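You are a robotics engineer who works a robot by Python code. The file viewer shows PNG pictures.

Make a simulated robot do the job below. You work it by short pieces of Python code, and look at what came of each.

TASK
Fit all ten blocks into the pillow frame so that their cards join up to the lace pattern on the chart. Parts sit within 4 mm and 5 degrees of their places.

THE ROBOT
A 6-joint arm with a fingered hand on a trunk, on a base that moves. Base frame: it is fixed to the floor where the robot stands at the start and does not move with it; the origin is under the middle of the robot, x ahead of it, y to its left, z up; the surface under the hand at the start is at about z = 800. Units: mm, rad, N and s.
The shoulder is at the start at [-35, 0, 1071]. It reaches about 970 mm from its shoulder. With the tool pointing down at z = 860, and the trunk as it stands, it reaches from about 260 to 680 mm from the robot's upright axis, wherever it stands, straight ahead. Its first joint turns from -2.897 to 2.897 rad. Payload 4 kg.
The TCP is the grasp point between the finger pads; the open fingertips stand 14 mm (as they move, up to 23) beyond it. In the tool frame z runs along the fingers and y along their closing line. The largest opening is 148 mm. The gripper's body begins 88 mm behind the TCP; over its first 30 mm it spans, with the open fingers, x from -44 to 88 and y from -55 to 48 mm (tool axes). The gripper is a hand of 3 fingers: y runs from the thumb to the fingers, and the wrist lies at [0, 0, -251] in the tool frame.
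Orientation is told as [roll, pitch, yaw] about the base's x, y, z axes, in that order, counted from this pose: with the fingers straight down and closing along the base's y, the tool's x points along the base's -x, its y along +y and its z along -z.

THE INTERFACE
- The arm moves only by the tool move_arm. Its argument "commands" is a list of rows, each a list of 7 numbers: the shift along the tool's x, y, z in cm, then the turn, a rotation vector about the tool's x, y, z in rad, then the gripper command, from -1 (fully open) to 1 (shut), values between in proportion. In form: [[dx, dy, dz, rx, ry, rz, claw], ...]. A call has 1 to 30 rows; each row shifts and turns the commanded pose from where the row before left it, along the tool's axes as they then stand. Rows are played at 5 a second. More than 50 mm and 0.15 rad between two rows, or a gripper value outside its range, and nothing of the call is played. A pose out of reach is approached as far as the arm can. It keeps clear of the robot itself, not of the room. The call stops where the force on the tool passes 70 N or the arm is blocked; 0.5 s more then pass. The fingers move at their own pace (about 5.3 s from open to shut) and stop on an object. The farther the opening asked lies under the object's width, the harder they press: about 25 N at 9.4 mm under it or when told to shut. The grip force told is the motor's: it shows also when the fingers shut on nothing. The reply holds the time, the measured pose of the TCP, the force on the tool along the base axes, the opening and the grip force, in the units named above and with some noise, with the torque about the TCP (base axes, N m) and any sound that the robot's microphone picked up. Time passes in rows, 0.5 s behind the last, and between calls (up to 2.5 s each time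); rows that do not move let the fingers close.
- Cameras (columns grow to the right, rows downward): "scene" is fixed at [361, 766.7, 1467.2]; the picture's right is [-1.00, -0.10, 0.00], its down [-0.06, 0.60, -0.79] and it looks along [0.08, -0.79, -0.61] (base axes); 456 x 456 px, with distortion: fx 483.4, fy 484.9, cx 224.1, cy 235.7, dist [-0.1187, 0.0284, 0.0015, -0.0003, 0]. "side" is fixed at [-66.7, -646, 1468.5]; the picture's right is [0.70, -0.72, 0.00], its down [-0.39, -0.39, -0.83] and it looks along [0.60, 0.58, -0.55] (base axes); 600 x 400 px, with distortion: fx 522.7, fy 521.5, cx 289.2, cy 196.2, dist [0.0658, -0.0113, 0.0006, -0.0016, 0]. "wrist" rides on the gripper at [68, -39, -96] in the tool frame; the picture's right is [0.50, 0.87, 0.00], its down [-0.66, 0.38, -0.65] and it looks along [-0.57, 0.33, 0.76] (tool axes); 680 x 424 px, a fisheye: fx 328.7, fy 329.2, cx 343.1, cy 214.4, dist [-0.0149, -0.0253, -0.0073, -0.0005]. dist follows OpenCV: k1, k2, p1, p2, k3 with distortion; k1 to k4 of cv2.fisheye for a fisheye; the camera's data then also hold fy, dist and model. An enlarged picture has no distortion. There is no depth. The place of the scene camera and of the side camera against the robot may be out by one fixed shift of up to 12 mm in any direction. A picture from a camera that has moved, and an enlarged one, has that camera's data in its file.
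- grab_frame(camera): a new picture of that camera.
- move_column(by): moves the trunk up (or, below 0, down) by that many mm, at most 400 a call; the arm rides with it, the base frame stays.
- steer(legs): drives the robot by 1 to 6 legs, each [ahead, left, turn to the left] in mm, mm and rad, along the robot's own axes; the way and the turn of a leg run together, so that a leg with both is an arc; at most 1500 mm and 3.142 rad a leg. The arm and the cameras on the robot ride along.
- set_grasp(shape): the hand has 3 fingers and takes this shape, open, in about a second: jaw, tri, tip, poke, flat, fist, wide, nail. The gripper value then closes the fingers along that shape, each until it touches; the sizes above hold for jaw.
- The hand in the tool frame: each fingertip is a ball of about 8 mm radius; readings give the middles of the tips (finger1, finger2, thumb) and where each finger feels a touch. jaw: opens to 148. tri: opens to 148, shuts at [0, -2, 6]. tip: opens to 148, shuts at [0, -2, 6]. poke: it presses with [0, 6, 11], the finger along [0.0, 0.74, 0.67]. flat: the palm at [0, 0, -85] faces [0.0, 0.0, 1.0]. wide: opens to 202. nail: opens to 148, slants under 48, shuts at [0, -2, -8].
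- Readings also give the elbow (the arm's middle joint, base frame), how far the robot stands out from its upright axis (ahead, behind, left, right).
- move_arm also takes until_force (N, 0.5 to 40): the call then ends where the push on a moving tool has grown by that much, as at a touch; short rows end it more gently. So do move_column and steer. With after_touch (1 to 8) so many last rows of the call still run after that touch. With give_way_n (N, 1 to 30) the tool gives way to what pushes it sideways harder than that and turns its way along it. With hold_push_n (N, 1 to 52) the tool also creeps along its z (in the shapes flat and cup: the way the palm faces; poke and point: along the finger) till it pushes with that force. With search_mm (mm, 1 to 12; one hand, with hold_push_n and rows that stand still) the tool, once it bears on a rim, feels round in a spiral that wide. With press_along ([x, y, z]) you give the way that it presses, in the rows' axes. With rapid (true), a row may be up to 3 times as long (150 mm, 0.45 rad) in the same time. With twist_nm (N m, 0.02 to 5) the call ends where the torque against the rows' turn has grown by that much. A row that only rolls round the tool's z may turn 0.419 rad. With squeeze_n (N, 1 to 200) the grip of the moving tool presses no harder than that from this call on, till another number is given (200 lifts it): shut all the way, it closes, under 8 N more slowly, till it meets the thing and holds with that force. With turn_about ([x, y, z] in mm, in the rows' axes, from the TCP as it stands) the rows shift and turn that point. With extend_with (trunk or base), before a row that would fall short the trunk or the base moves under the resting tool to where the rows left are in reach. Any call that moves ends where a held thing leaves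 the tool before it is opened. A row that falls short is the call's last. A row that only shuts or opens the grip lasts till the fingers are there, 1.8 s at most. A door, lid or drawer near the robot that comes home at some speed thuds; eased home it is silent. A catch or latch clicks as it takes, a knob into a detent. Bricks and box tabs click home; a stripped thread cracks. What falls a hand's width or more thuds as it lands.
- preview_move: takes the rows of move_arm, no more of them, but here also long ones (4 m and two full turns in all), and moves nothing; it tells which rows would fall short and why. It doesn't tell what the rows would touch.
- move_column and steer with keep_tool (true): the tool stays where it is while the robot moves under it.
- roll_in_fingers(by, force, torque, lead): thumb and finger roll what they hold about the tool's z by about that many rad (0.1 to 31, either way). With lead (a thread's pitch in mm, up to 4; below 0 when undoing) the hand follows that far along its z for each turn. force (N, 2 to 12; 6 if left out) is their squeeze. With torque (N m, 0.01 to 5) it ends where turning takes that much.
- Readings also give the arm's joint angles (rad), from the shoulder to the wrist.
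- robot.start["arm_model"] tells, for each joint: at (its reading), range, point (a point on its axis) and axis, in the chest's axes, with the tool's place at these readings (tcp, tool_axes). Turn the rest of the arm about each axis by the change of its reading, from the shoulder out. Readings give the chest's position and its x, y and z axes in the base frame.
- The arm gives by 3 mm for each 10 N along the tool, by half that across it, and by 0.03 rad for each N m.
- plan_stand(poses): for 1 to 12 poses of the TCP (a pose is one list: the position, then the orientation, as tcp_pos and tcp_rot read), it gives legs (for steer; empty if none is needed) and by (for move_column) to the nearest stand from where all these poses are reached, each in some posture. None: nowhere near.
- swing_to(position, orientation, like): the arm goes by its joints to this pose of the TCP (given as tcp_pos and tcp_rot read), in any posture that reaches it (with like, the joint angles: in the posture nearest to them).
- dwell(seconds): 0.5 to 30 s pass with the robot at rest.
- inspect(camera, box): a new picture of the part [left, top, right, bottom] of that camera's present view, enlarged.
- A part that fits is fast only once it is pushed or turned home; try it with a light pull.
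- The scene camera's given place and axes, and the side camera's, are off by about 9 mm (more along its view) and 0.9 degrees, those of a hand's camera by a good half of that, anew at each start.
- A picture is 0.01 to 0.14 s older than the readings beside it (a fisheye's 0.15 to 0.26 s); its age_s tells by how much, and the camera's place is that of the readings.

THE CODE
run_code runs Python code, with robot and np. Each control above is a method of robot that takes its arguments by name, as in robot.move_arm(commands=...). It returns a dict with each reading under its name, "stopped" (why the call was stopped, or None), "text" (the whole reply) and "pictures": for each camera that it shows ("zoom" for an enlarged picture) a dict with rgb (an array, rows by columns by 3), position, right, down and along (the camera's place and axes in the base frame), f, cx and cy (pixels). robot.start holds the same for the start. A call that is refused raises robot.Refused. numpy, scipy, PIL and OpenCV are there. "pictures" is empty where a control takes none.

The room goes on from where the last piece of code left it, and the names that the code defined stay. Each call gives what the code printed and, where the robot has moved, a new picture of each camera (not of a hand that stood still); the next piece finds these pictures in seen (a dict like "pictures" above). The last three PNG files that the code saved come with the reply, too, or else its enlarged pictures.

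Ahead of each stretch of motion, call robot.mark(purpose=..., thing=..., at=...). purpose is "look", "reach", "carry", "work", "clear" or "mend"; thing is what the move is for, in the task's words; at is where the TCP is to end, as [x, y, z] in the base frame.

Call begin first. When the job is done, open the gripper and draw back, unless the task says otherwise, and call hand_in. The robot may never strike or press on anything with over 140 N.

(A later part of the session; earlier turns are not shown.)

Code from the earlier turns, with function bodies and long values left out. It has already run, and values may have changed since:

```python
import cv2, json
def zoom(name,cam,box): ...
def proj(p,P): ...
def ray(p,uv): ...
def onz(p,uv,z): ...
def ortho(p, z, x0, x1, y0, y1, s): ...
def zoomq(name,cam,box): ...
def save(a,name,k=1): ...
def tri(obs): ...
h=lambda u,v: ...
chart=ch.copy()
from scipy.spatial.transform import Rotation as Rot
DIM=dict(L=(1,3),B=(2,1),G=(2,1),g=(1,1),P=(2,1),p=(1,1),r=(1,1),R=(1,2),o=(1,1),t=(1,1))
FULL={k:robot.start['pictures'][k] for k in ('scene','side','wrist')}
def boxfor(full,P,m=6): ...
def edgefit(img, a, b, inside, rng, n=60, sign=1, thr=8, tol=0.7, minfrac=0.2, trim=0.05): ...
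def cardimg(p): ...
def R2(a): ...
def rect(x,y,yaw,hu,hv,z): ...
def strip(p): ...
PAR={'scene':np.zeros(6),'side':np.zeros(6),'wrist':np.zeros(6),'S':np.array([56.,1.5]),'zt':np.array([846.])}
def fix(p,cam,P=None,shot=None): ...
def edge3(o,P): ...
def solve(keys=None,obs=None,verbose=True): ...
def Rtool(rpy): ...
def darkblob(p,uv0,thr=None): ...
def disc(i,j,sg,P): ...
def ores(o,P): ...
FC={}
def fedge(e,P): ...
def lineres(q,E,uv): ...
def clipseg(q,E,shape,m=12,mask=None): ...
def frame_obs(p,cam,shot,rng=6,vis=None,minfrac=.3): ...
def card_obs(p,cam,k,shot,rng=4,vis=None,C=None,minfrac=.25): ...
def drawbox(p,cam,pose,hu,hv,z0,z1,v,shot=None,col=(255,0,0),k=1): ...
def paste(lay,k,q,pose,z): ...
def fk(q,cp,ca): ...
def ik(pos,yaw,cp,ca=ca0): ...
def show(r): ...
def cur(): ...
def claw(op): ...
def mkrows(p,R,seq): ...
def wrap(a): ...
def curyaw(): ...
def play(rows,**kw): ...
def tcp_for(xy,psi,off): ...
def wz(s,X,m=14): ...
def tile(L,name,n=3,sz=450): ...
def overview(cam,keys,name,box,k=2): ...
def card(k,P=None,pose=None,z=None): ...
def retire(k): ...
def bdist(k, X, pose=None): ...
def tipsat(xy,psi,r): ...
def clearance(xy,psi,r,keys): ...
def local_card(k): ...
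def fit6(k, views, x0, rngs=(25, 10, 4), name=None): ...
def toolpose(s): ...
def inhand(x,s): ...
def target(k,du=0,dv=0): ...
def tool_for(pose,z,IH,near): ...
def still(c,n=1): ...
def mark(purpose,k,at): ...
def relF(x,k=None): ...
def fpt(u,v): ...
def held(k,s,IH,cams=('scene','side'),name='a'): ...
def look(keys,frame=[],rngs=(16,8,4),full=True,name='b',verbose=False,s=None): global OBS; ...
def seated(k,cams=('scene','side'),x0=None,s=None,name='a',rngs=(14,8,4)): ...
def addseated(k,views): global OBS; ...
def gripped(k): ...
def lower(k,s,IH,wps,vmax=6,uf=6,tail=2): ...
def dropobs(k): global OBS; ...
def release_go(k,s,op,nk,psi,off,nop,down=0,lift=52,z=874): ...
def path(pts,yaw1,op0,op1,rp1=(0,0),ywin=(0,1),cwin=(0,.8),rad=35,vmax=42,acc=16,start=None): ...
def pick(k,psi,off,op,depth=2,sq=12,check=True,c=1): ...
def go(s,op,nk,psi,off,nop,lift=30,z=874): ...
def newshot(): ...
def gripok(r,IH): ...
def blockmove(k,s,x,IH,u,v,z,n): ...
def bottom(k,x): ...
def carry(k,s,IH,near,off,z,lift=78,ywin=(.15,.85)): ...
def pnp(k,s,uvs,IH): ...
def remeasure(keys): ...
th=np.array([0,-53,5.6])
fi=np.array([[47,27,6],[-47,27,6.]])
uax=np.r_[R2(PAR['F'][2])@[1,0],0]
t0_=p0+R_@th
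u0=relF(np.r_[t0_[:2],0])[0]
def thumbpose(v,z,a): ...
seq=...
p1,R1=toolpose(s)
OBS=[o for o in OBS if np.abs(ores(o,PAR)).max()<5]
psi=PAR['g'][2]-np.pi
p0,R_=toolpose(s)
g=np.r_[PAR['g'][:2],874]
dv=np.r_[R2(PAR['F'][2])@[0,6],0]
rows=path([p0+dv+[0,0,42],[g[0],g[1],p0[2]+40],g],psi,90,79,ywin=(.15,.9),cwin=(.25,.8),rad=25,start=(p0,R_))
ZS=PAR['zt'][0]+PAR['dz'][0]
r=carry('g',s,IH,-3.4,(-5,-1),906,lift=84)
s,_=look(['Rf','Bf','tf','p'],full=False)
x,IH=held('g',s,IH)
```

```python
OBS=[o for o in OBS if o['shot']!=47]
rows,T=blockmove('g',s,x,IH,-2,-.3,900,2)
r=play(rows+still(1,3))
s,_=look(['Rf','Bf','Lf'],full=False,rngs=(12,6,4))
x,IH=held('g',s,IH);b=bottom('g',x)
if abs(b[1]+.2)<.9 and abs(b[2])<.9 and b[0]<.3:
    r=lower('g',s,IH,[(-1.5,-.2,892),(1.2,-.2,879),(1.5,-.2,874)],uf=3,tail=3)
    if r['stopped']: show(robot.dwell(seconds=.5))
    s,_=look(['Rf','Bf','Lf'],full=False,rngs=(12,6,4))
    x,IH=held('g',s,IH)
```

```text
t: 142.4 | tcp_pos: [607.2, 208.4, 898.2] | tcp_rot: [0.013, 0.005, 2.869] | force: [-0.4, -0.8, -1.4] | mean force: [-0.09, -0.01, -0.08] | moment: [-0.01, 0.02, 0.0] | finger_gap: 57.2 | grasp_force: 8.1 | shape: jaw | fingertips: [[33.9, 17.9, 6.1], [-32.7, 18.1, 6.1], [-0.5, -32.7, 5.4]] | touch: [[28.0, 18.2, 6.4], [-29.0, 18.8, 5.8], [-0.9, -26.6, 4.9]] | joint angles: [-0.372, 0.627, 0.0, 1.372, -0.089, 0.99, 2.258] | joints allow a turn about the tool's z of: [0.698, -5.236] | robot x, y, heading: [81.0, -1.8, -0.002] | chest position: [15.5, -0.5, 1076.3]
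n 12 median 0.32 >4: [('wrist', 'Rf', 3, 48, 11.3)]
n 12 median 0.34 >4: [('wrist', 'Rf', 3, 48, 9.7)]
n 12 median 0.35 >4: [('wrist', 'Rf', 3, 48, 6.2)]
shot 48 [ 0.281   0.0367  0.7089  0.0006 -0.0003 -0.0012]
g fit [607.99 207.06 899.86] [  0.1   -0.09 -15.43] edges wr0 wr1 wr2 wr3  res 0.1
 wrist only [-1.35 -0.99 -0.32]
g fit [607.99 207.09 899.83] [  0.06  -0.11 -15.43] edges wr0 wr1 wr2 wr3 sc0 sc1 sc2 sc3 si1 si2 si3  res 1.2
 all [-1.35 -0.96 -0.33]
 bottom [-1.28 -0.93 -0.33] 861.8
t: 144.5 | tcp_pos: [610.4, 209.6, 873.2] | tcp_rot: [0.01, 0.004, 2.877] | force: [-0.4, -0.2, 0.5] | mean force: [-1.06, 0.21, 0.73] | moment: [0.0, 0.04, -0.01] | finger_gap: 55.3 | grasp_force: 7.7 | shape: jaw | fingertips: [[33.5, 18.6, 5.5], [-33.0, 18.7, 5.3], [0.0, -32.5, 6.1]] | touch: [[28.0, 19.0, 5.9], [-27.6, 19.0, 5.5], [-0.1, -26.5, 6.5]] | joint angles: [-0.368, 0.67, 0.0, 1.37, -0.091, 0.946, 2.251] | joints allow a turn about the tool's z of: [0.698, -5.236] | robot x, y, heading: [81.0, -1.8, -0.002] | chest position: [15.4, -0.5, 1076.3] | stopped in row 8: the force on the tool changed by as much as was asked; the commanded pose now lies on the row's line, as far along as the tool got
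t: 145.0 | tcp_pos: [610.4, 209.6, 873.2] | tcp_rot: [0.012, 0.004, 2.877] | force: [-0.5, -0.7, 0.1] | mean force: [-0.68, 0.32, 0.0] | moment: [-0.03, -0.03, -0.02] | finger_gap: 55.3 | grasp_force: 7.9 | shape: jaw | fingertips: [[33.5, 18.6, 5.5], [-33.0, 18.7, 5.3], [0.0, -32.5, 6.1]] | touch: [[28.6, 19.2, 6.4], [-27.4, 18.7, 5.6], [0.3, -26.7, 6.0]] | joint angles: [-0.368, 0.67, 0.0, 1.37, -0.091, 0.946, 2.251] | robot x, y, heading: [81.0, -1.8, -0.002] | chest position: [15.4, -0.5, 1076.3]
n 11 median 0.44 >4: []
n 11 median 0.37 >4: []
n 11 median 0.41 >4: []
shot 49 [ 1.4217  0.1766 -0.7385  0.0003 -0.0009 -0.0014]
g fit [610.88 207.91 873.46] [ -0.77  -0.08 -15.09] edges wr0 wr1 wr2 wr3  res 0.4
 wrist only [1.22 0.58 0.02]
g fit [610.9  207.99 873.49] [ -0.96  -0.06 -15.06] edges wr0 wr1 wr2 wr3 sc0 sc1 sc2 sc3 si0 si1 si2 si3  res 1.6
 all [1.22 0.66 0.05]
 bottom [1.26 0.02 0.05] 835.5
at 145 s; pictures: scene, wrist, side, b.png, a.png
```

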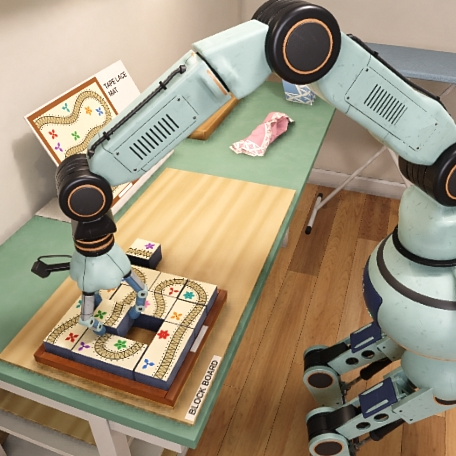

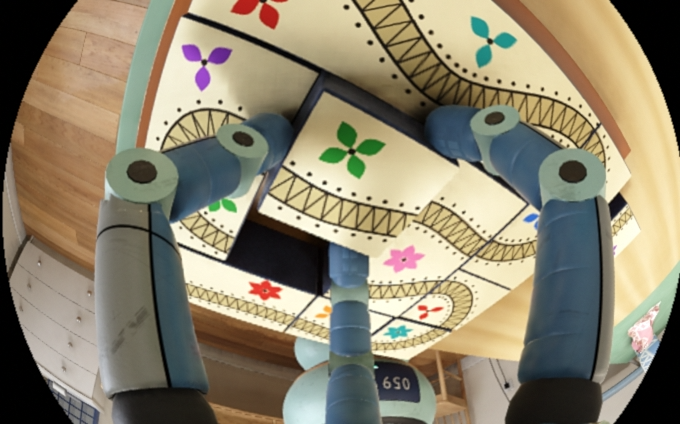

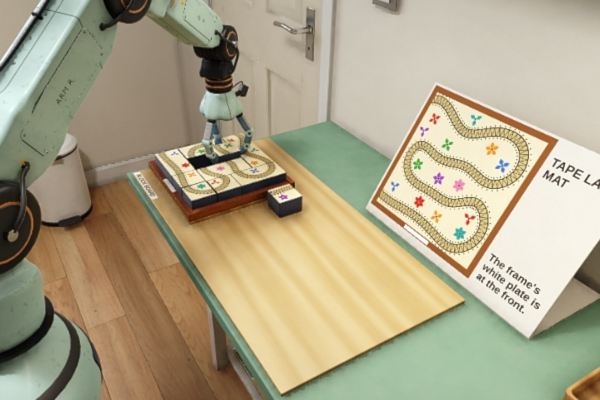

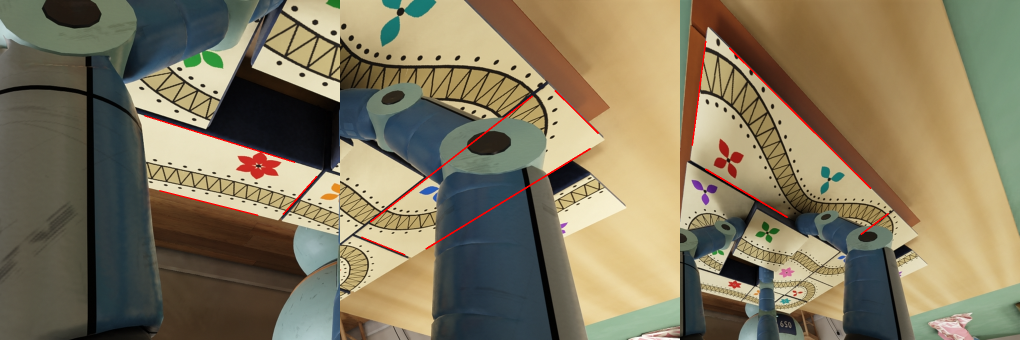

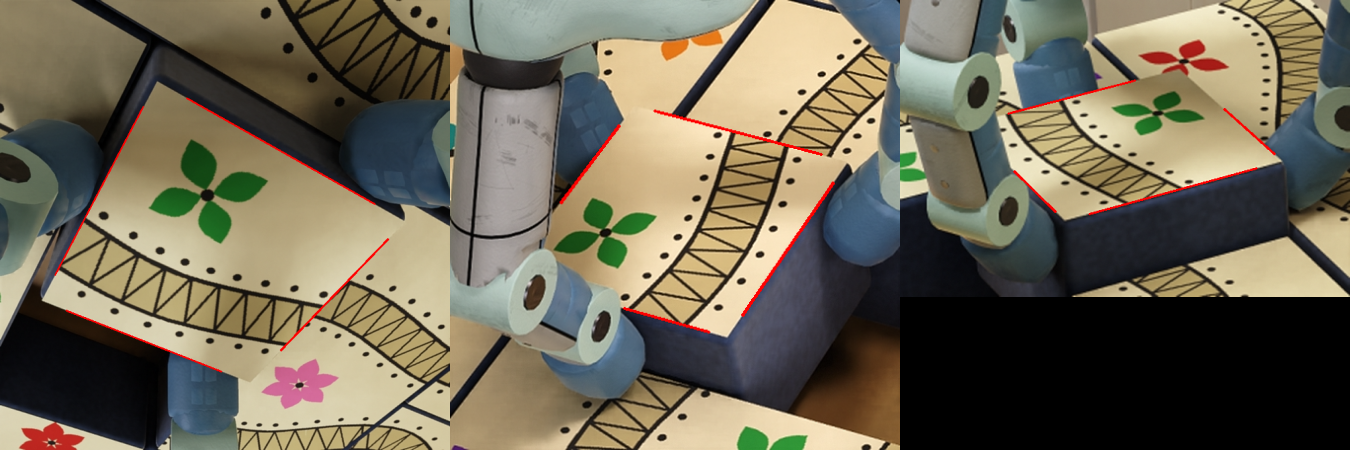

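```python
OBS=[o for o in OBS if o['shot'] not in (48,49)]
mark('clear','g',toolpose(s)[0]+[0,0,25])
r=play(still(claw(74)))
s,_=look(['Rf','Bf','Lf'],full=False,rngs=(12,6,4))
x,vw=seated('g',cams=('wrist','scene','side'),s=s,rngs=(10,6,4))
```

```text
t: 146.1 | tcp_pos: [610.6, 209.5, 873.1] | tcp_rot: [0.01, 0.004, 2.877] | force: [0.6, -0.3, -0.5] | mean force: [-0.14, 0.39, 0.27] | moment: [0.02, 0.0, -0.01] | finger_gap: 74.5 | grasp_force: 0.1 | shape: jaw | fingertips: [[38.2, 22.7, 5.7], [-38.8, 23.4, 5.7], [-0.5, -44.9, 6.0]] | joint angles: [-0.368, 0.67, 0.0, 1.37, -0.091, 0.946, 2.251] | joints allow a turn about the tool's z of: [0.698, -5.236] | robot x, y, heading: [81.0, -1.8, -0.002] | chest position: [15.5, -0.5, 1076.3]
n 12 median 0.49 >4: [('wrist', 'Rf', 3, 50, 22.7)]
n 12 median 0.56 >4: [('wrist', 'Rf', 3, 50, 9.7)]
n 11 median 0.53 >4: []
shot 50 [ 1.4303  0.1431 -0.6027  0.0004 -0.001  -0.0014]
g fit [609.16 206.13 856.96] [ -0.02  -0.01 -14.74] edges wr0 wr1 wr2 wr3 sc0 sc1 sc2 sc3 si0 si1 si3  res 1.1
  in frame g [ 0.03 -1.59  0.37] z 856.96
at 146 s; pictures: scene, wrist, side, b.png, a.png
```

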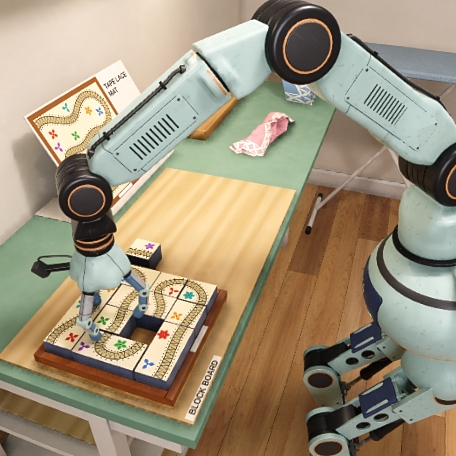

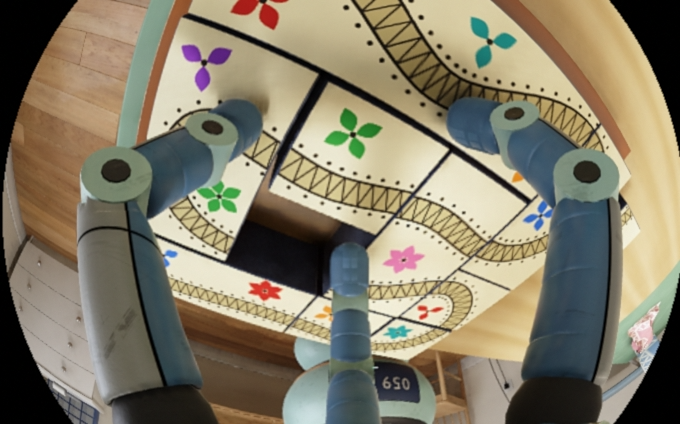

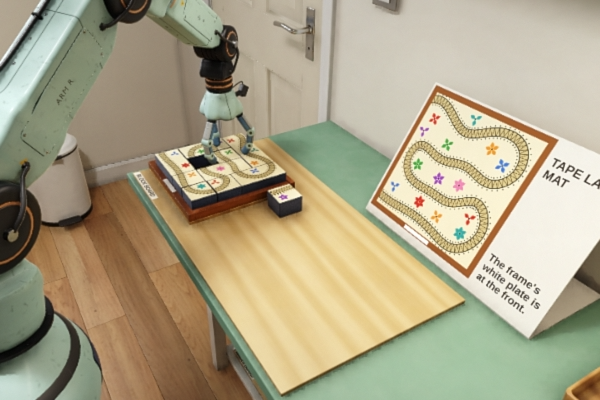

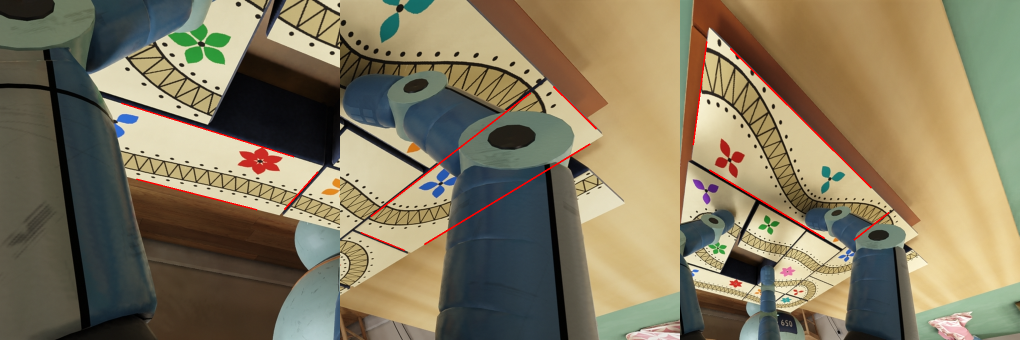

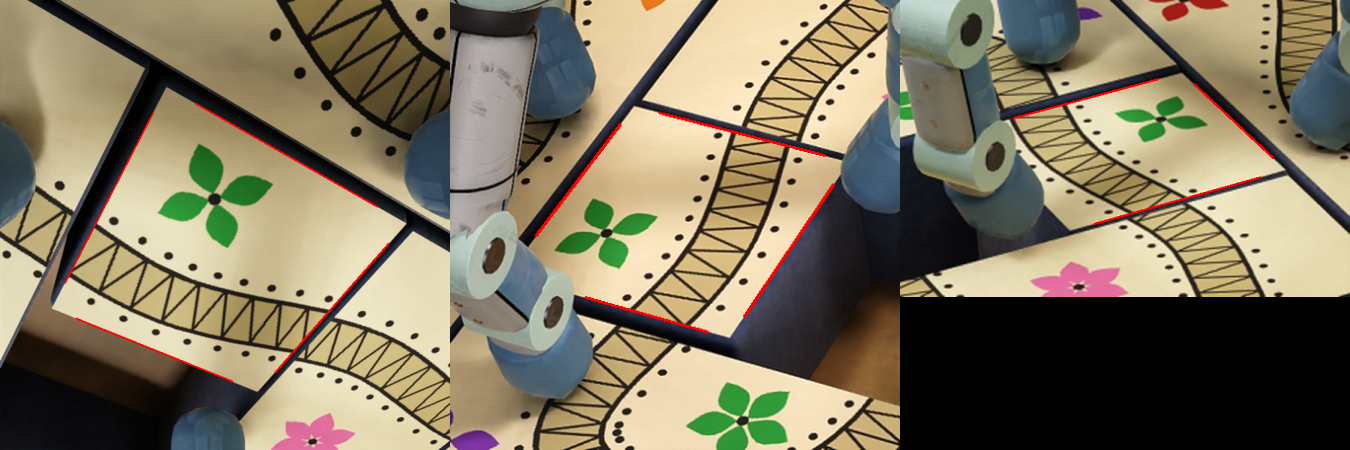

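```python
OBS=[o for o in OBS if o['shot']!=50]
psi=PAR['p'][2];clearance(PAR['p'][:2],psi,46,['p','Bf','rf']);print([relF(np.r_[t[:2],0])[:2] for t in tipsat(tcp_for(PAR['p'][:2],psi,(.7,0)),psi,46)])
r=go(s,74,'p',psi,(.7,0),77)
remeasure('RGPg')
s,_=look(['p'],frame=[fpt(40,-120),fpt(-100,-120)])
```

```text
tip gaps to p [ 4.1  4.1 10.2]
  tip gaps to Bf [13.4 93.1 52.1]
[array([  96.45, -135.4 ]), array([  95.18, -215.07]), array([  26.82, -174.13])]
13 [599.5  -0.1 874. ] -1.85
t: 149.3 | tcp_pos: [598.9, 1.8, 875.7] | tcp_rot: [0.001, 0.006, -1.856] | force: [0.5, 0.3, 0.2] | mean force: [0.05, -0.23, -0.35] | moment: [-0.03, 0.02, -0.01] | finger_gap: 75.6 | grasp_force: 0.0 | shape: jaw | fingertips: [[39.7, 22.5, 6.9], [-38.8, 23.4, 5.7], [0.0, -46.0, 6.5]] | joint angles: [0.0, 0.539, 0.0, 1.602, 0.007, 0.827, 0.279] | joints allow a turn about the tool's z of: [2.618, -3.142] | robot x, y, heading: [81.0, -1.8, -0.002] | chest position: [15.4, -0.5, 1076.3]
R fit [507.25 265.27 856.89] [ -0.02  -0.07 -15.11] edges sc0 sc1 sc2 sc3 si0 si1 si2 si3  res 0.4
  in frame R [-0.47  0.62 -0.  ] z 856.89
G fit [597.78 270.05 856.87] [  0.06  -0.05 -15.1 ] edges sc0 sc1 sc2 sc3 si0 si1 si2 si3  res 0.6
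  in frame G [0.7  0.51 0.  ] z 856.87
P fit [566.69 159.41 856.86] [  0.08  -0.04 -15.15] edges sc0 sc1 sc2 sc3 si0 si1 si2 si3  res 0.6
  in frame P [-0.48 -1.11 -0.04] z 856.86
g fit [609.16 206.22 856.89] [  0.    -0.01 -14.71] edges sc0 sc1 sc2 sc3 si0 si1 si2 si3  res 0.2
  in frame g [-0.  -1.5  0.4] z 856.89
n 6 median 0.33 >4: []
n 6 median 0.34 >4: []
n 6 median 0.35 >4: []
n 470 median 0.28 >4: []
shot 51 [ 0.339   1.134   0.2672  0.0002 -0.0006  0.0003]
at 149 s; pictures: scene, wrist, side, b.png
```

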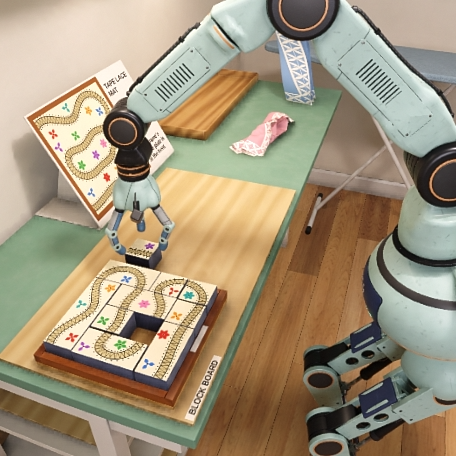

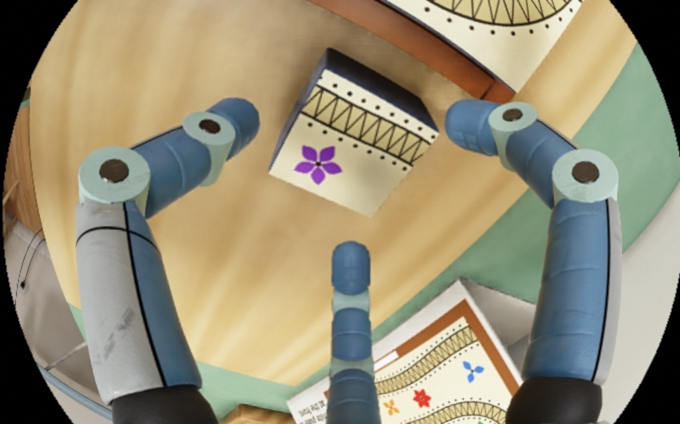

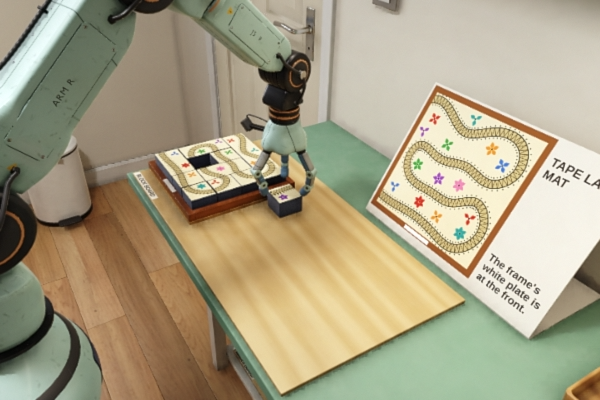

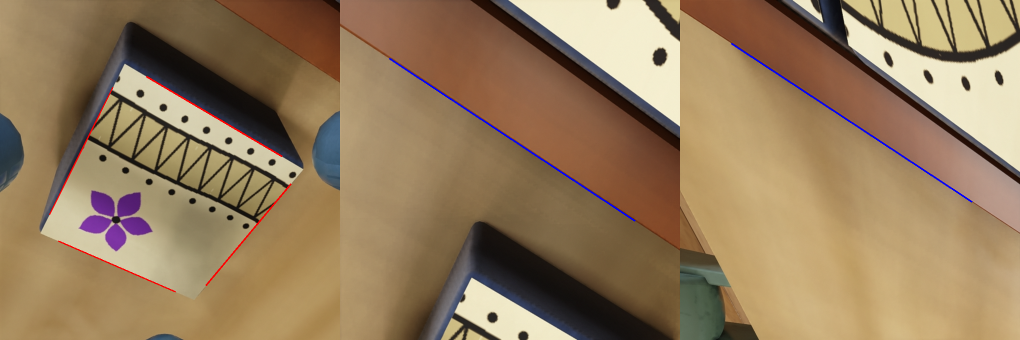

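```python
r=pick('p',PAR['p'][2],(.3,0),77,depth=1,sq=8)
s,IH=gripped('p');assert gripok(r,IH)
IH=(IH[0]+[0,.7,0],IH[1])
r=carry('p',s,IH,-.26,(-1,-1),906,lift=84,ywin=(.18,.88))
s,_=look(['Lf','Bf','rf','gf'],full=False,rngs=(12,6,4))
x,IH=held('p',s,IH);print(IH)
```

```text
edges seen 4 to [599.6   0.3 847.9]
t: 150.9 | tcp_pos: [598.9, -2.0, 846.3] | tcp_rot: [-0.007, -0.005, -1.846] | force: [-0.9, -0.2, -0.5] | moment: [0.0, -0.01, 0.01] | finger_gap: 75.6 | grasp_force: 0.0 | shape: jaw | fingertips: [[39.7, 22.5, 6.9], [-38.8, 23.4, 5.7], [0.0, -46.0, 6.5]] | joint angles: [-0.002, 0.59, 0.0, 1.599, -0.007, 0.789, 0.283] | joints allow a turn about the tool's z of: [2.618, -3.142] | robot x, y, heading: [81.0, -1.8, -0.002] | chest position: [15.5, -0.5, 1076.3]
t: 152.4 | tcp_pos: [599.3, -0.2, 847.3] | tcp_rot: [-0.005, -0.005, -1.846] | force: [0.0, 0.5, -0.6] | mean force: [0.01, 0.0, 0.16] | moment: [0.04, 0.04, -0.01] | finger_gap: 58.2 | grasp_force: 8.4 | shape: jaw | fingertips: [[34.5, 18.7, 5.9], [-32.9, 18.0, 6.4], [0.3, -34.4, 5.3]] | touch: [[29.1, 19.3, 5.9], [-27.0, 18.2, 6.1], [0.0, -27.5, 4.4]] | joint angles: [-0.002, 0.588, 0.0, 1.599, -0.007, 0.791, 0.283] | joints allow a turn about the tool's z of: [2.618, -3.142] | robot x, y, heading: [81.0, -1.8, -0.002] | chest position: [15.5, -0.5, 1076.3]
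was [599.73   0.56 848.89] -106.03
p fit [599.74   0.95 848.64] [  -0.      0.21 -106.54] edges wr0 wr1 wr2 wr3  res 0.5
[ 0.77 -1.35 -2.19]
[554.6 222.2 903.8] -0.249 [-0.002 -0.009]
16
t: 156.4 | tcp_pos: [555.1, 221.0, 906.8] | tcp_rot: [0.0, -0.007, -0.254] | force: [0.6, -0.2, -0.3] | mean force: [-0.24, -0.06, -0.13] | moment: [-0.01, 0.0, 0.0] | finger_gap: 56.5 | grasp_force: 8.7 | shape: jaw | fingertips: [[33.6, 20.2, 6.5], [-33.0, 19.1, 5.7], [0.1, -32.9, 6.4]] | touch: [[29.9, 19.8, 5.9], [-26.9, 18.2, 6.9], [0.0, -27.1, 5.9]] | joint angles: [-0.428, 0.51, 0.0, 1.578, -0.093, 0.897, -0.836] | joints allow a turn about the tool's z of: [3.84, -2.094] | robot x, y, heading: [81.0, -1.8, -0.002] | chest position: [15.5, -0.5, 1076.3]
n 13 median 0.72 >4: [('wrist', 'Bf', 0, 53, 21.0)]
n 12 median 0.5 >4: []
n 12 median 0.49 >4: []
shot 53 [ 0.5275  1.3598 -0.2042 -0.0015 -0.0002 -0.0013]
p fit [554.82 222.19 907.34] [ -0.44   0.14 -15.72] edges wr0 wr1 wr2 wr3  res 0.3
 wrist only [ 0.01 -0.24 -0.61]
p fit [554.89 222.26 907.18] [ -0.06   0.07 -15.5 ] edges wr0 wr1 wr2 wr3 sc0 sc1 sc2 sc3 si1 si2 si3  res 1.8
 all [ 0.06 -0.16 -0.39]
 bottom [ 0.01 -0.2  -0.39] 869.2
(array([ 0.69167277, -0.63636725, -2.25727279]), array([[-0.99985581, -0.01584198, -0.00611456],
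       [-0.01586409,  0.99986773,  0.00358494],
       [ 0.00605696,  0.00368142, -0.99997488]]))
at 156 s; pictures: scene, wrist, side, b.png, a.png
```

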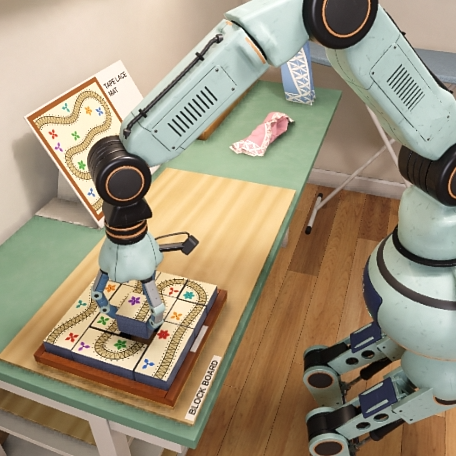

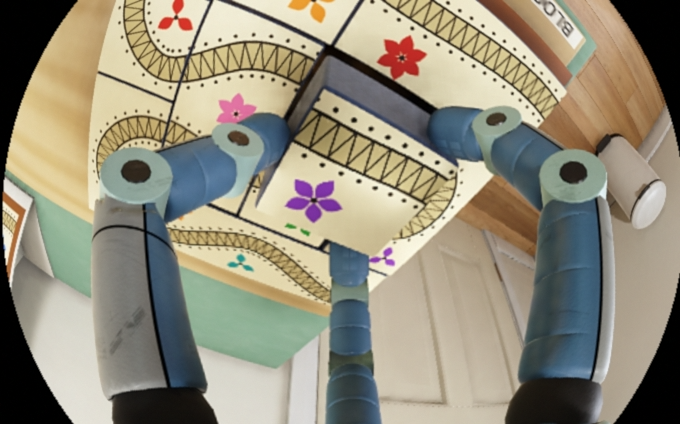

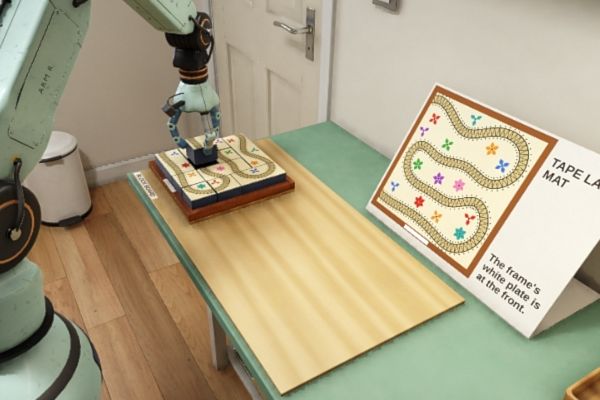

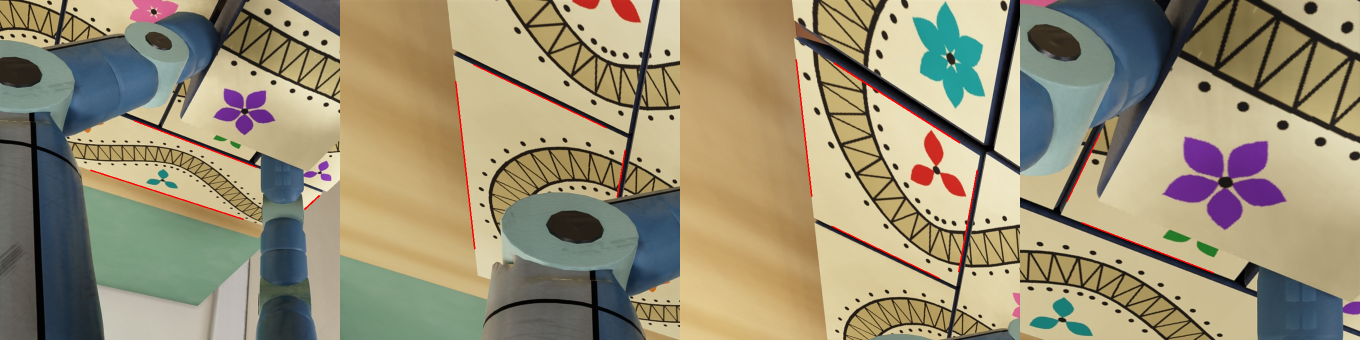

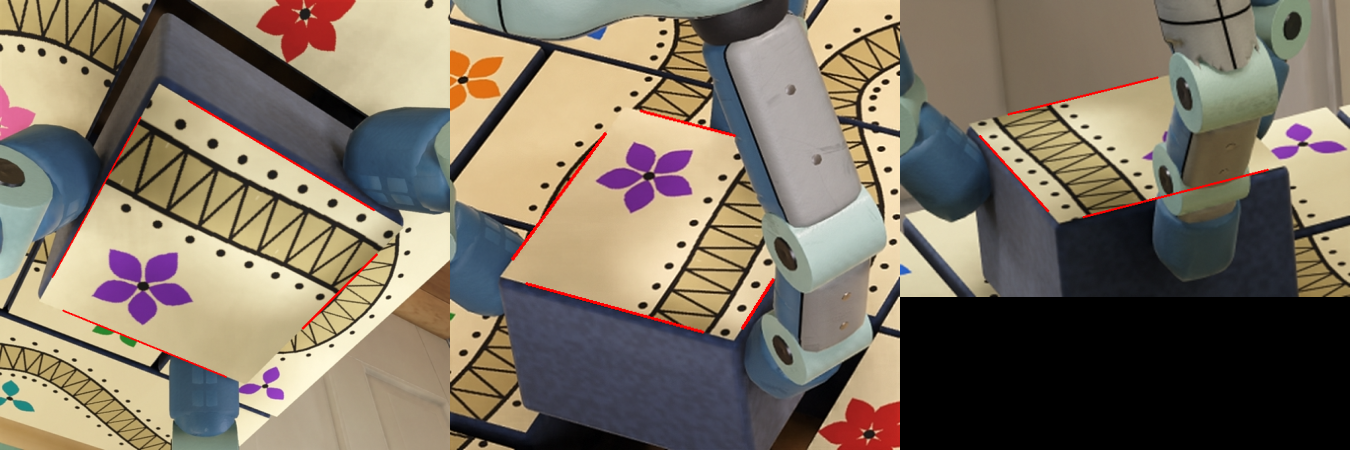

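```python
OBS=[o for o in OBS if o['shot']!=53]
rows,T=blockmove('p',s,x,IH,-.25,-.3,899.5,2)
r=play(rows+still(1,3))
s,_=look(['Lf','Bf','rf'],full=False,rngs=(12,6,4))
x,IH=held('p',s,IH);b=bottom('p',x)
if abs(b[1]+.3)<1 and abs(b[2])<.8 and abs(b[0]+.25)<.65:
    r=lower('p',s,IH,[(-.25,-.3,892),(-.25,-.3,874.5)],vmax=4.5,uf=3,tail=3)
    if r['stopped']: show(robot.dwell(seconds=.5))
    s,_=look(['Lf','Bf','rf'],full=False,rngs=(12,6,4))
    x,IH=held('p',s,IH)
```

```text
t: 157.6 | tcp_pos: [554.6, 221.8, 896.8] | tcp_rot: [0.002, -0.006, -0.247] | force: [-0.2, 0.1, 0.3] | mean force: [-0.02, 0.15, -0.11] | moment: [0.01, -0.03, 0.02] | finger_gap: 56.4 | grasp_force: 7.9 | shape: jaw | fingertips: [[33.6, 20.2, 6.5], [-33.0, 19.1, 5.7], [0.1, -32.9, 6.4]] | touch: [[28.5, 19.4, 6.1], [-26.7, 19.3, 5.9], [0.4, -27.1, 6.0]] | joint angles: [-0.428, 0.518, 0.0, 1.587, -0.094, 0.88, -0.843] | joints allow a turn about the tool's z of: [3.84, -2.094] | robot x, y, heading: [81.0, -1.8, -0.002] | chest position: [15.5, -0.5, 1076.3]
n 12 median 0.71 >4: [('wrist', 'Lf', 1, 54, 28.4)]
n 11 median 0.62 >4: []
n 11 median 0.57 >4: []
shot 54 [ 0.1561  2.28   -1.1791  0.0001 -0.0001 -0.002 ]
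p fit [553.75 222.89 899.88] [  0.15   0.4  -14.88] edges wr0 wr1 wr2  res 0.1
 wrist only [-1.2   0.16  0.23]
p fit [553.83 222.88 899.71] [  0.15   0.18 -14.88] edges wr0 wr1 wr2 sc0 sc1 sc2 sc3 si1 si2 si3  res 2.4
 all [-1.12  0.17  0.23]
 bottom [-1.24  0.27  0.23] 861.7
at 158 s; pictures: scene, wrist, side, b.png, a.png
```

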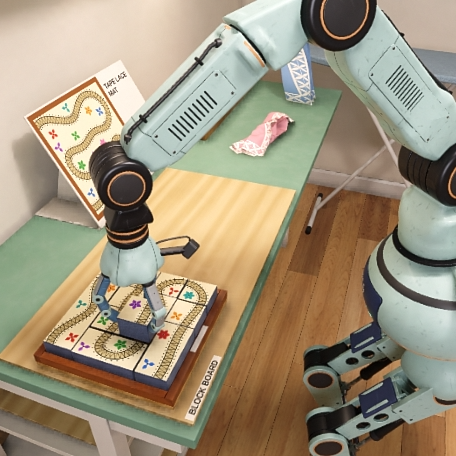

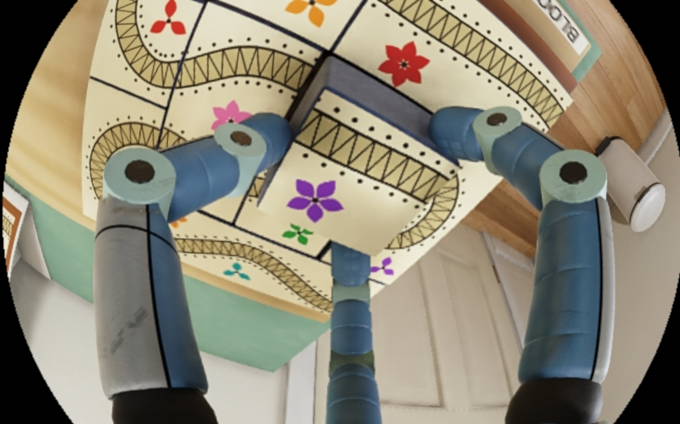

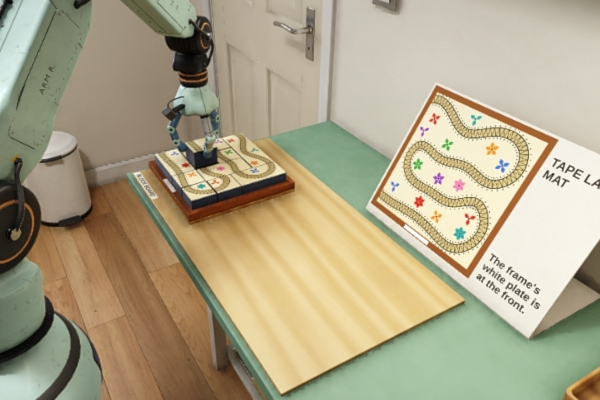

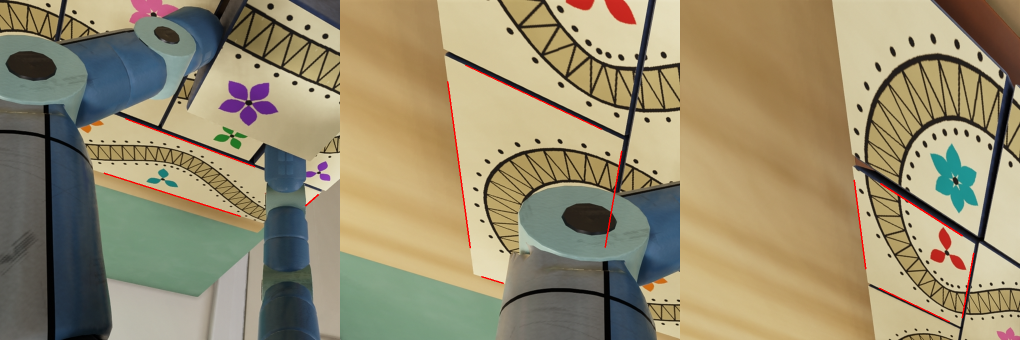

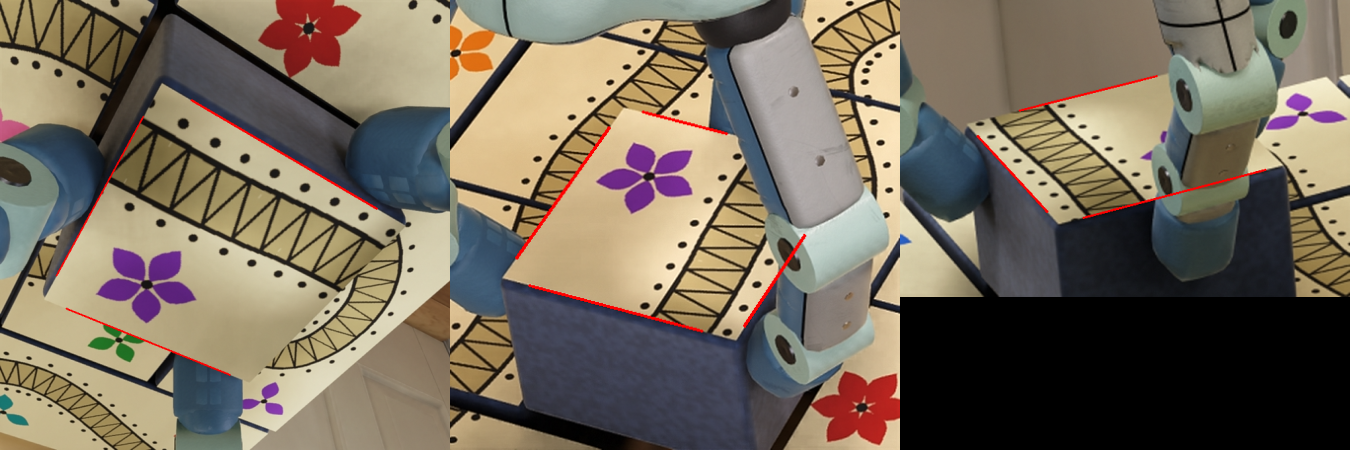

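```python
OBS=[o for o in OBS if o['shot']!=54]
r=lower('p',s,IH,[(-.3,-.1,898.5),(-.3,-.1,895.5),(-.3,-.1,892),(-.3,-.1,874.5)],vmax=4.5,uf=2.5,tail=3)
if r['stopped']: show(robot.dwell(seconds=.5))
s,_=look(['Lf','Bf','rf'],full=False,rngs=(12,6,4))
x,IH=held('p',s,IH)
```

```text
t: 159.8 | tcp_pos: [554.0, 222.4, 872.4] | tcp_rot: [0.001, -0.004, -0.247] | force: [0.1, 0.0, 0.5] | mean force: [0.0, 0.1, -0.15] | moment: [0.0, -0.01, 0.02] | finger_gap: 56.6 | grasp_force: 8.5 | shape: jaw | fingertips: [[33.6, 20.2, 6.5], [-33.0, 19.1, 5.7], [0.0, -33.0, 5.1]] | touch: [[28.1, 20.8, 6.4], [-27.3, 18.9, 5.6], [0.1, -27.2, 5.0]] | joint angles: [-0.424, 0.56, 0.0, 1.597, -0.098, 0.829, -0.841] | joints allow a turn about the tool's z of: [3.84, -2.094] | robot x, y, heading: [81.0, -1.8, -0.002] | chest position: [15.5, -0.5, 1076.3]
n 10 median 0.29 >4: []
n 10 median 0.29 >4: []
n 10 median 0.29 >4: []
shot 55 [ 0.8947  0.9248 -0.511  -0.0001  0.0002 -0.0014]
p fit [554.89 223.14 874.02] [ -0.26   0.05 -15.28] edges wr0 wr1 wr2 wr3  res 0.2
 wrist only [-0.17  0.69 -0.16]
p fit [554.81 223.11 874.1 ] [ -0.21   0.1  -15.23] edges wr0 wr1 wr2 wr3 sc0 sc1 sc2 sc3 si0 si1 si2  res 3.9
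 all [-0.23  0.64 -0.12]
 bottom [-0.3   0.5  -0.12] 836.1
at 160 s; pictures: scene, wrist, side, b.png, a.png
```

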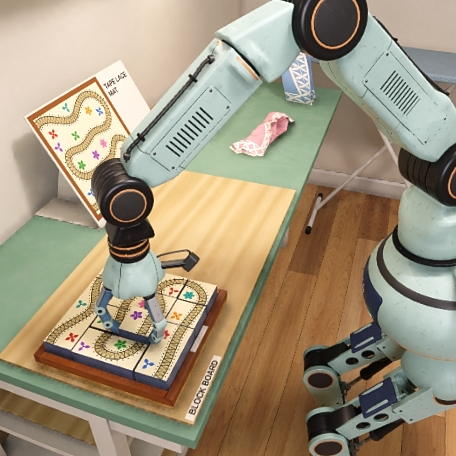

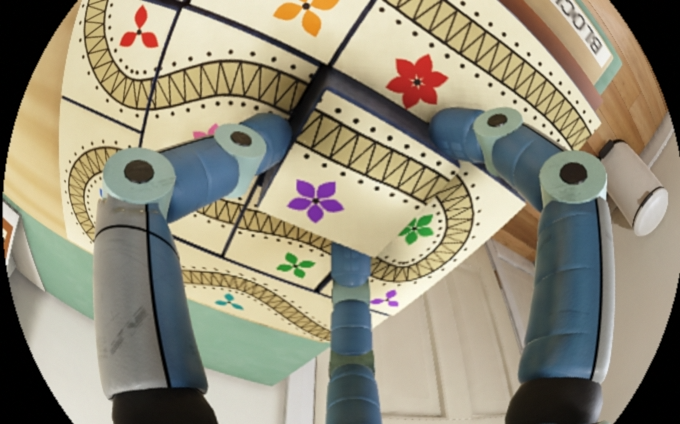

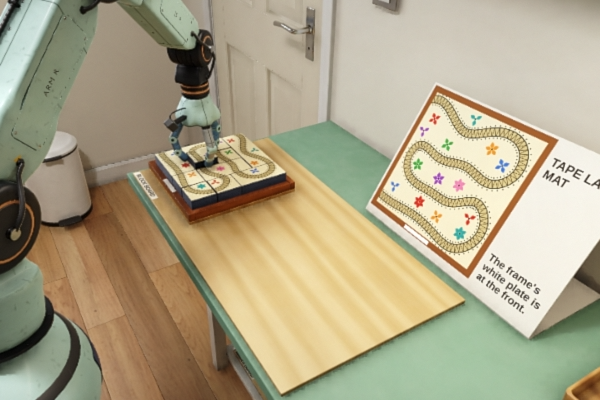

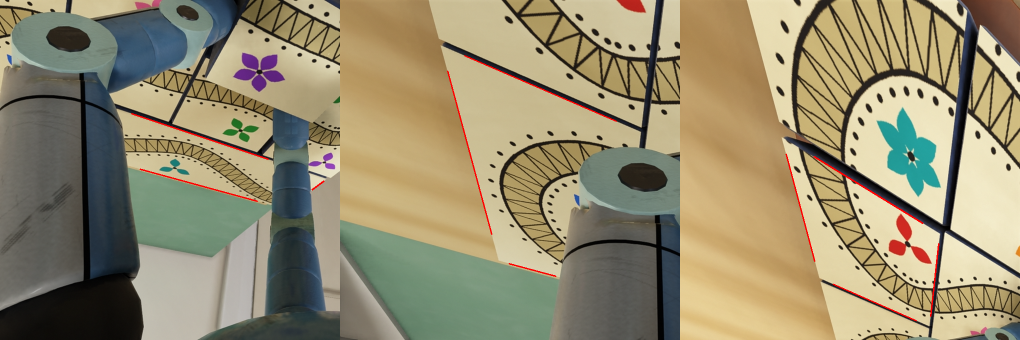

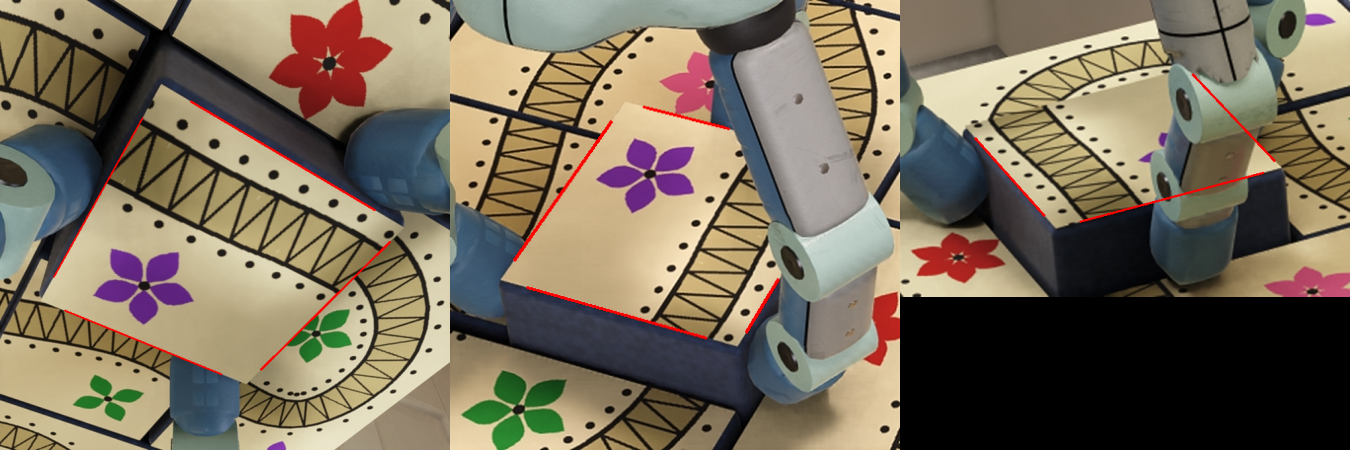

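```python
OBS=[o for o in OBS if o['shot']!=55]
END=np.array([440.,-110,1080]);mark('clear','p',END)
r=play(still(claw(74)))
s,_=look(['Lf','Bf','rf'],full=False,rngs=(12,6,4))
x,vw=seated('p',cams=('wrist','scene','side'),s=s,rngs=(10,6,4))
if abs(x[2]-ZS)<.6:
    p0,R_=toolpose(s)
    r=play(path([p0+[0,0,70],END],curyaw(),74,148,cwin=(.06,.6),rad=40,start=(p0,R_))+still(-1,3))
    lay=np.zeros((800,800,3),np.uint8)
    for k in DIM:
        old=PAR[k+'f'].copy();x,vw=seated(k,name=None,x0=np.r_[old[:2],ZS,0,0,old[2]],rngs=(8,4))
    fo=[]
    for cam in ('scene','side'):
        for n,X in FC.items(): fo+=frame_obs(zoomq('x',cam,boxfor(fix(FULL[cam],cam),X[None],m=28)),cam,-1,4)
    print('frame edge residuals px',np.median([np.abs(ores(o,PAR)).max()*.7 for o in fo]).round(2),len(fo))
    q=fix(zoomq('x','scene',[30,245,235,405]),'scene')
    us=(2-(np.arange(-60,860)+.5)/200)*PAR['S'][0];U,V=np.meshgrid(us,us,indexing='ij');XY=np.stack([U,V],-1)@R2(PAR['F'][2]).T+PAR['F'][:2]
    uv=proj(q,np.dstack([XY,np.full_like(U,ZS)])).astype(np.float32);top=cv2.remap(q['rgb'],uv[...,0],uv[...,1],cv2.INTER_CUBIC)
    save(np.hstack([top[20:900,20:900],chart]),'a');save(q['rgb'],'b',2)
```

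```text
t: 161.1 | tcp_pos: [554.0, 222.5, 872.6] | tcp_rot: [0.002, -0.006, -0.247] | force: [0.1, -0.4, -0.2] | mean force: [0.05, -0.02, 0.22] | moment: [0.02, -0.01, 0.02] | finger_gap: 74.1 | grasp_force: 0.0 | shape: jaw | fingertips: [[40.5, 23.5, 6.6], [-38.1, 22.5, 5.9], [-0.2, -43.7, 6.2]] | joint angles: [-0.424, 0.559, 0.0, 1.597, -0.098, 0.829, -0.841] | joints allow a turn about the tool's z of: [3.84, -2.094] | robot x, y, heading: [81.0, -1.8, -0.002] | chest position: [15.5, -0.5, 1076.3]
n 11 median 0.58 >4: [('wrist', 'Lf', 1, 56, 17.6), ('wrist', 'Bf', 3, 56, 22.3)]
n 10 median 0.49 >4: [('wrist', 'Lf', 1, 56, 9.9)]
n 9 median 0.4 >4: []
shot 56 [ 0.924   0.9333 -0.4408 -0.0005 -0.     -0.0013]
p fit [555.06 223.63 856.88] [ -0.    -0.01 -15.24] edges wr0 wr1 wr2 wr3 sc0 sc1 sc2 sc3 si1 si2 si3  res 1.5
  in frame p [-0.13  1.21 -0.13] z 856.88
t: 164.4 | tcp_pos: [435.0, -107.8, 1082.1] | tcp_rot: [0.002, -0.006, -0.247] | force: [1.2, 0.2, -0.4] | mean force: [0.02, -0.32, 0.29] | moment: [0.02, -0.01, 0.0] | finger_gap: 147.7 | grasp_force: 0.0 | shape: jaw | fingertips: [[70.7, 41.2, 5.7], [-70.3, 41.0, 6.2], [-0.1, -81.6, 5.5]] | joint angles: [0.312, -0.066, 0.0, 1.895, 0.059, 1.147, -1.656] | joints allow a turn about the tool's z of: [4.538, -1.222] | robot x, y, heading: [81.0, -1.8, -0.002] | chest position: [15.5, -0.5, 1076.3]
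L fit [664.54 191.57 856.86] [  0.03  -0.04 -15.09] edges sc0 sc1 sc2 sc3 si0 si1 si2 si3  res 0.4
  in frame L [ 0.61 -1.21  0.03] z 856.86
B fit [607.82  90.21 856.87] [  0.07  -0.03 -15.1 ] edges sc0 sc1 sc2 sc3 si0 si1 si2 si3  res 1.0
  in frame B [ 0.61 -0.54  0.01] z 856.87
G fit [597.81 270.03 856.87] [  0.06  -0.04 -15.1 ] edges sc0 sc1 sc2 sc3 si0 si1 si2 si3  res 0.6
  in frame G [0.71 0.49 0.01] z 856.87
g fit [609.17 206.21 856.89] [ -0.    -0.01 -14.72] edges sc0 sc1 sc2 sc3 si0 si1 si2 si3  res 0.2
  in frame g [-0.01 -1.5   0.4 ] z 856.89
P fit [566.7  159.4  856.86] [  0.07  -0.05 -15.15] edges sc0 sc1 sc2 sc3 si0 si1 si2 si3  res 0.6
  in frame P [-0.47 -1.11 -0.04] z 856.86
p fit [554.98 223.53 856.9 ] [  0.01  -0.   -15.2 ] edges sc0 sc1 sc2 sc3 si0 si1 si2 si3  res 0.3
  in frame p [-0.18  1.09 -0.09] z 856.9
r fit [526.38 112.35 856.84] [  0.02  -0.02 -15.18] edges sc0 sc1 sc2 sc3 si0 si1 si2 si3  res 0.5
  in frame r [ 1.19 -0.39 -0.07] z 856.84
R fit [507.27 265.26 856.89] [ -0.02  -0.07 -15.12] edges sc0 sc1 sc2 sc3 si0 si1 si2 si3  res 0.4
  in frame R [-0.47  0.61 -0.  ] z 856.89
o fit [485.37 183.74 856.91] [ -0.     0.   -15.25] edges sc0 sc1 sc2 sc3 si0 si1 si2 si3  res 0.4
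  in frame o [-0.35  1.19 -0.14] z 856.91
t fit [471.81 127.66 856.81] [  0.05  -0.04 -15.08] edges sc1 sc3 si1 si3  res 0.3
  in frame t [1.17 0.16 0.03] z 856.81
frame edge residuals px 0.44 18
at 164 s; pictures: scene, wrist, side, a.png, b.png
```

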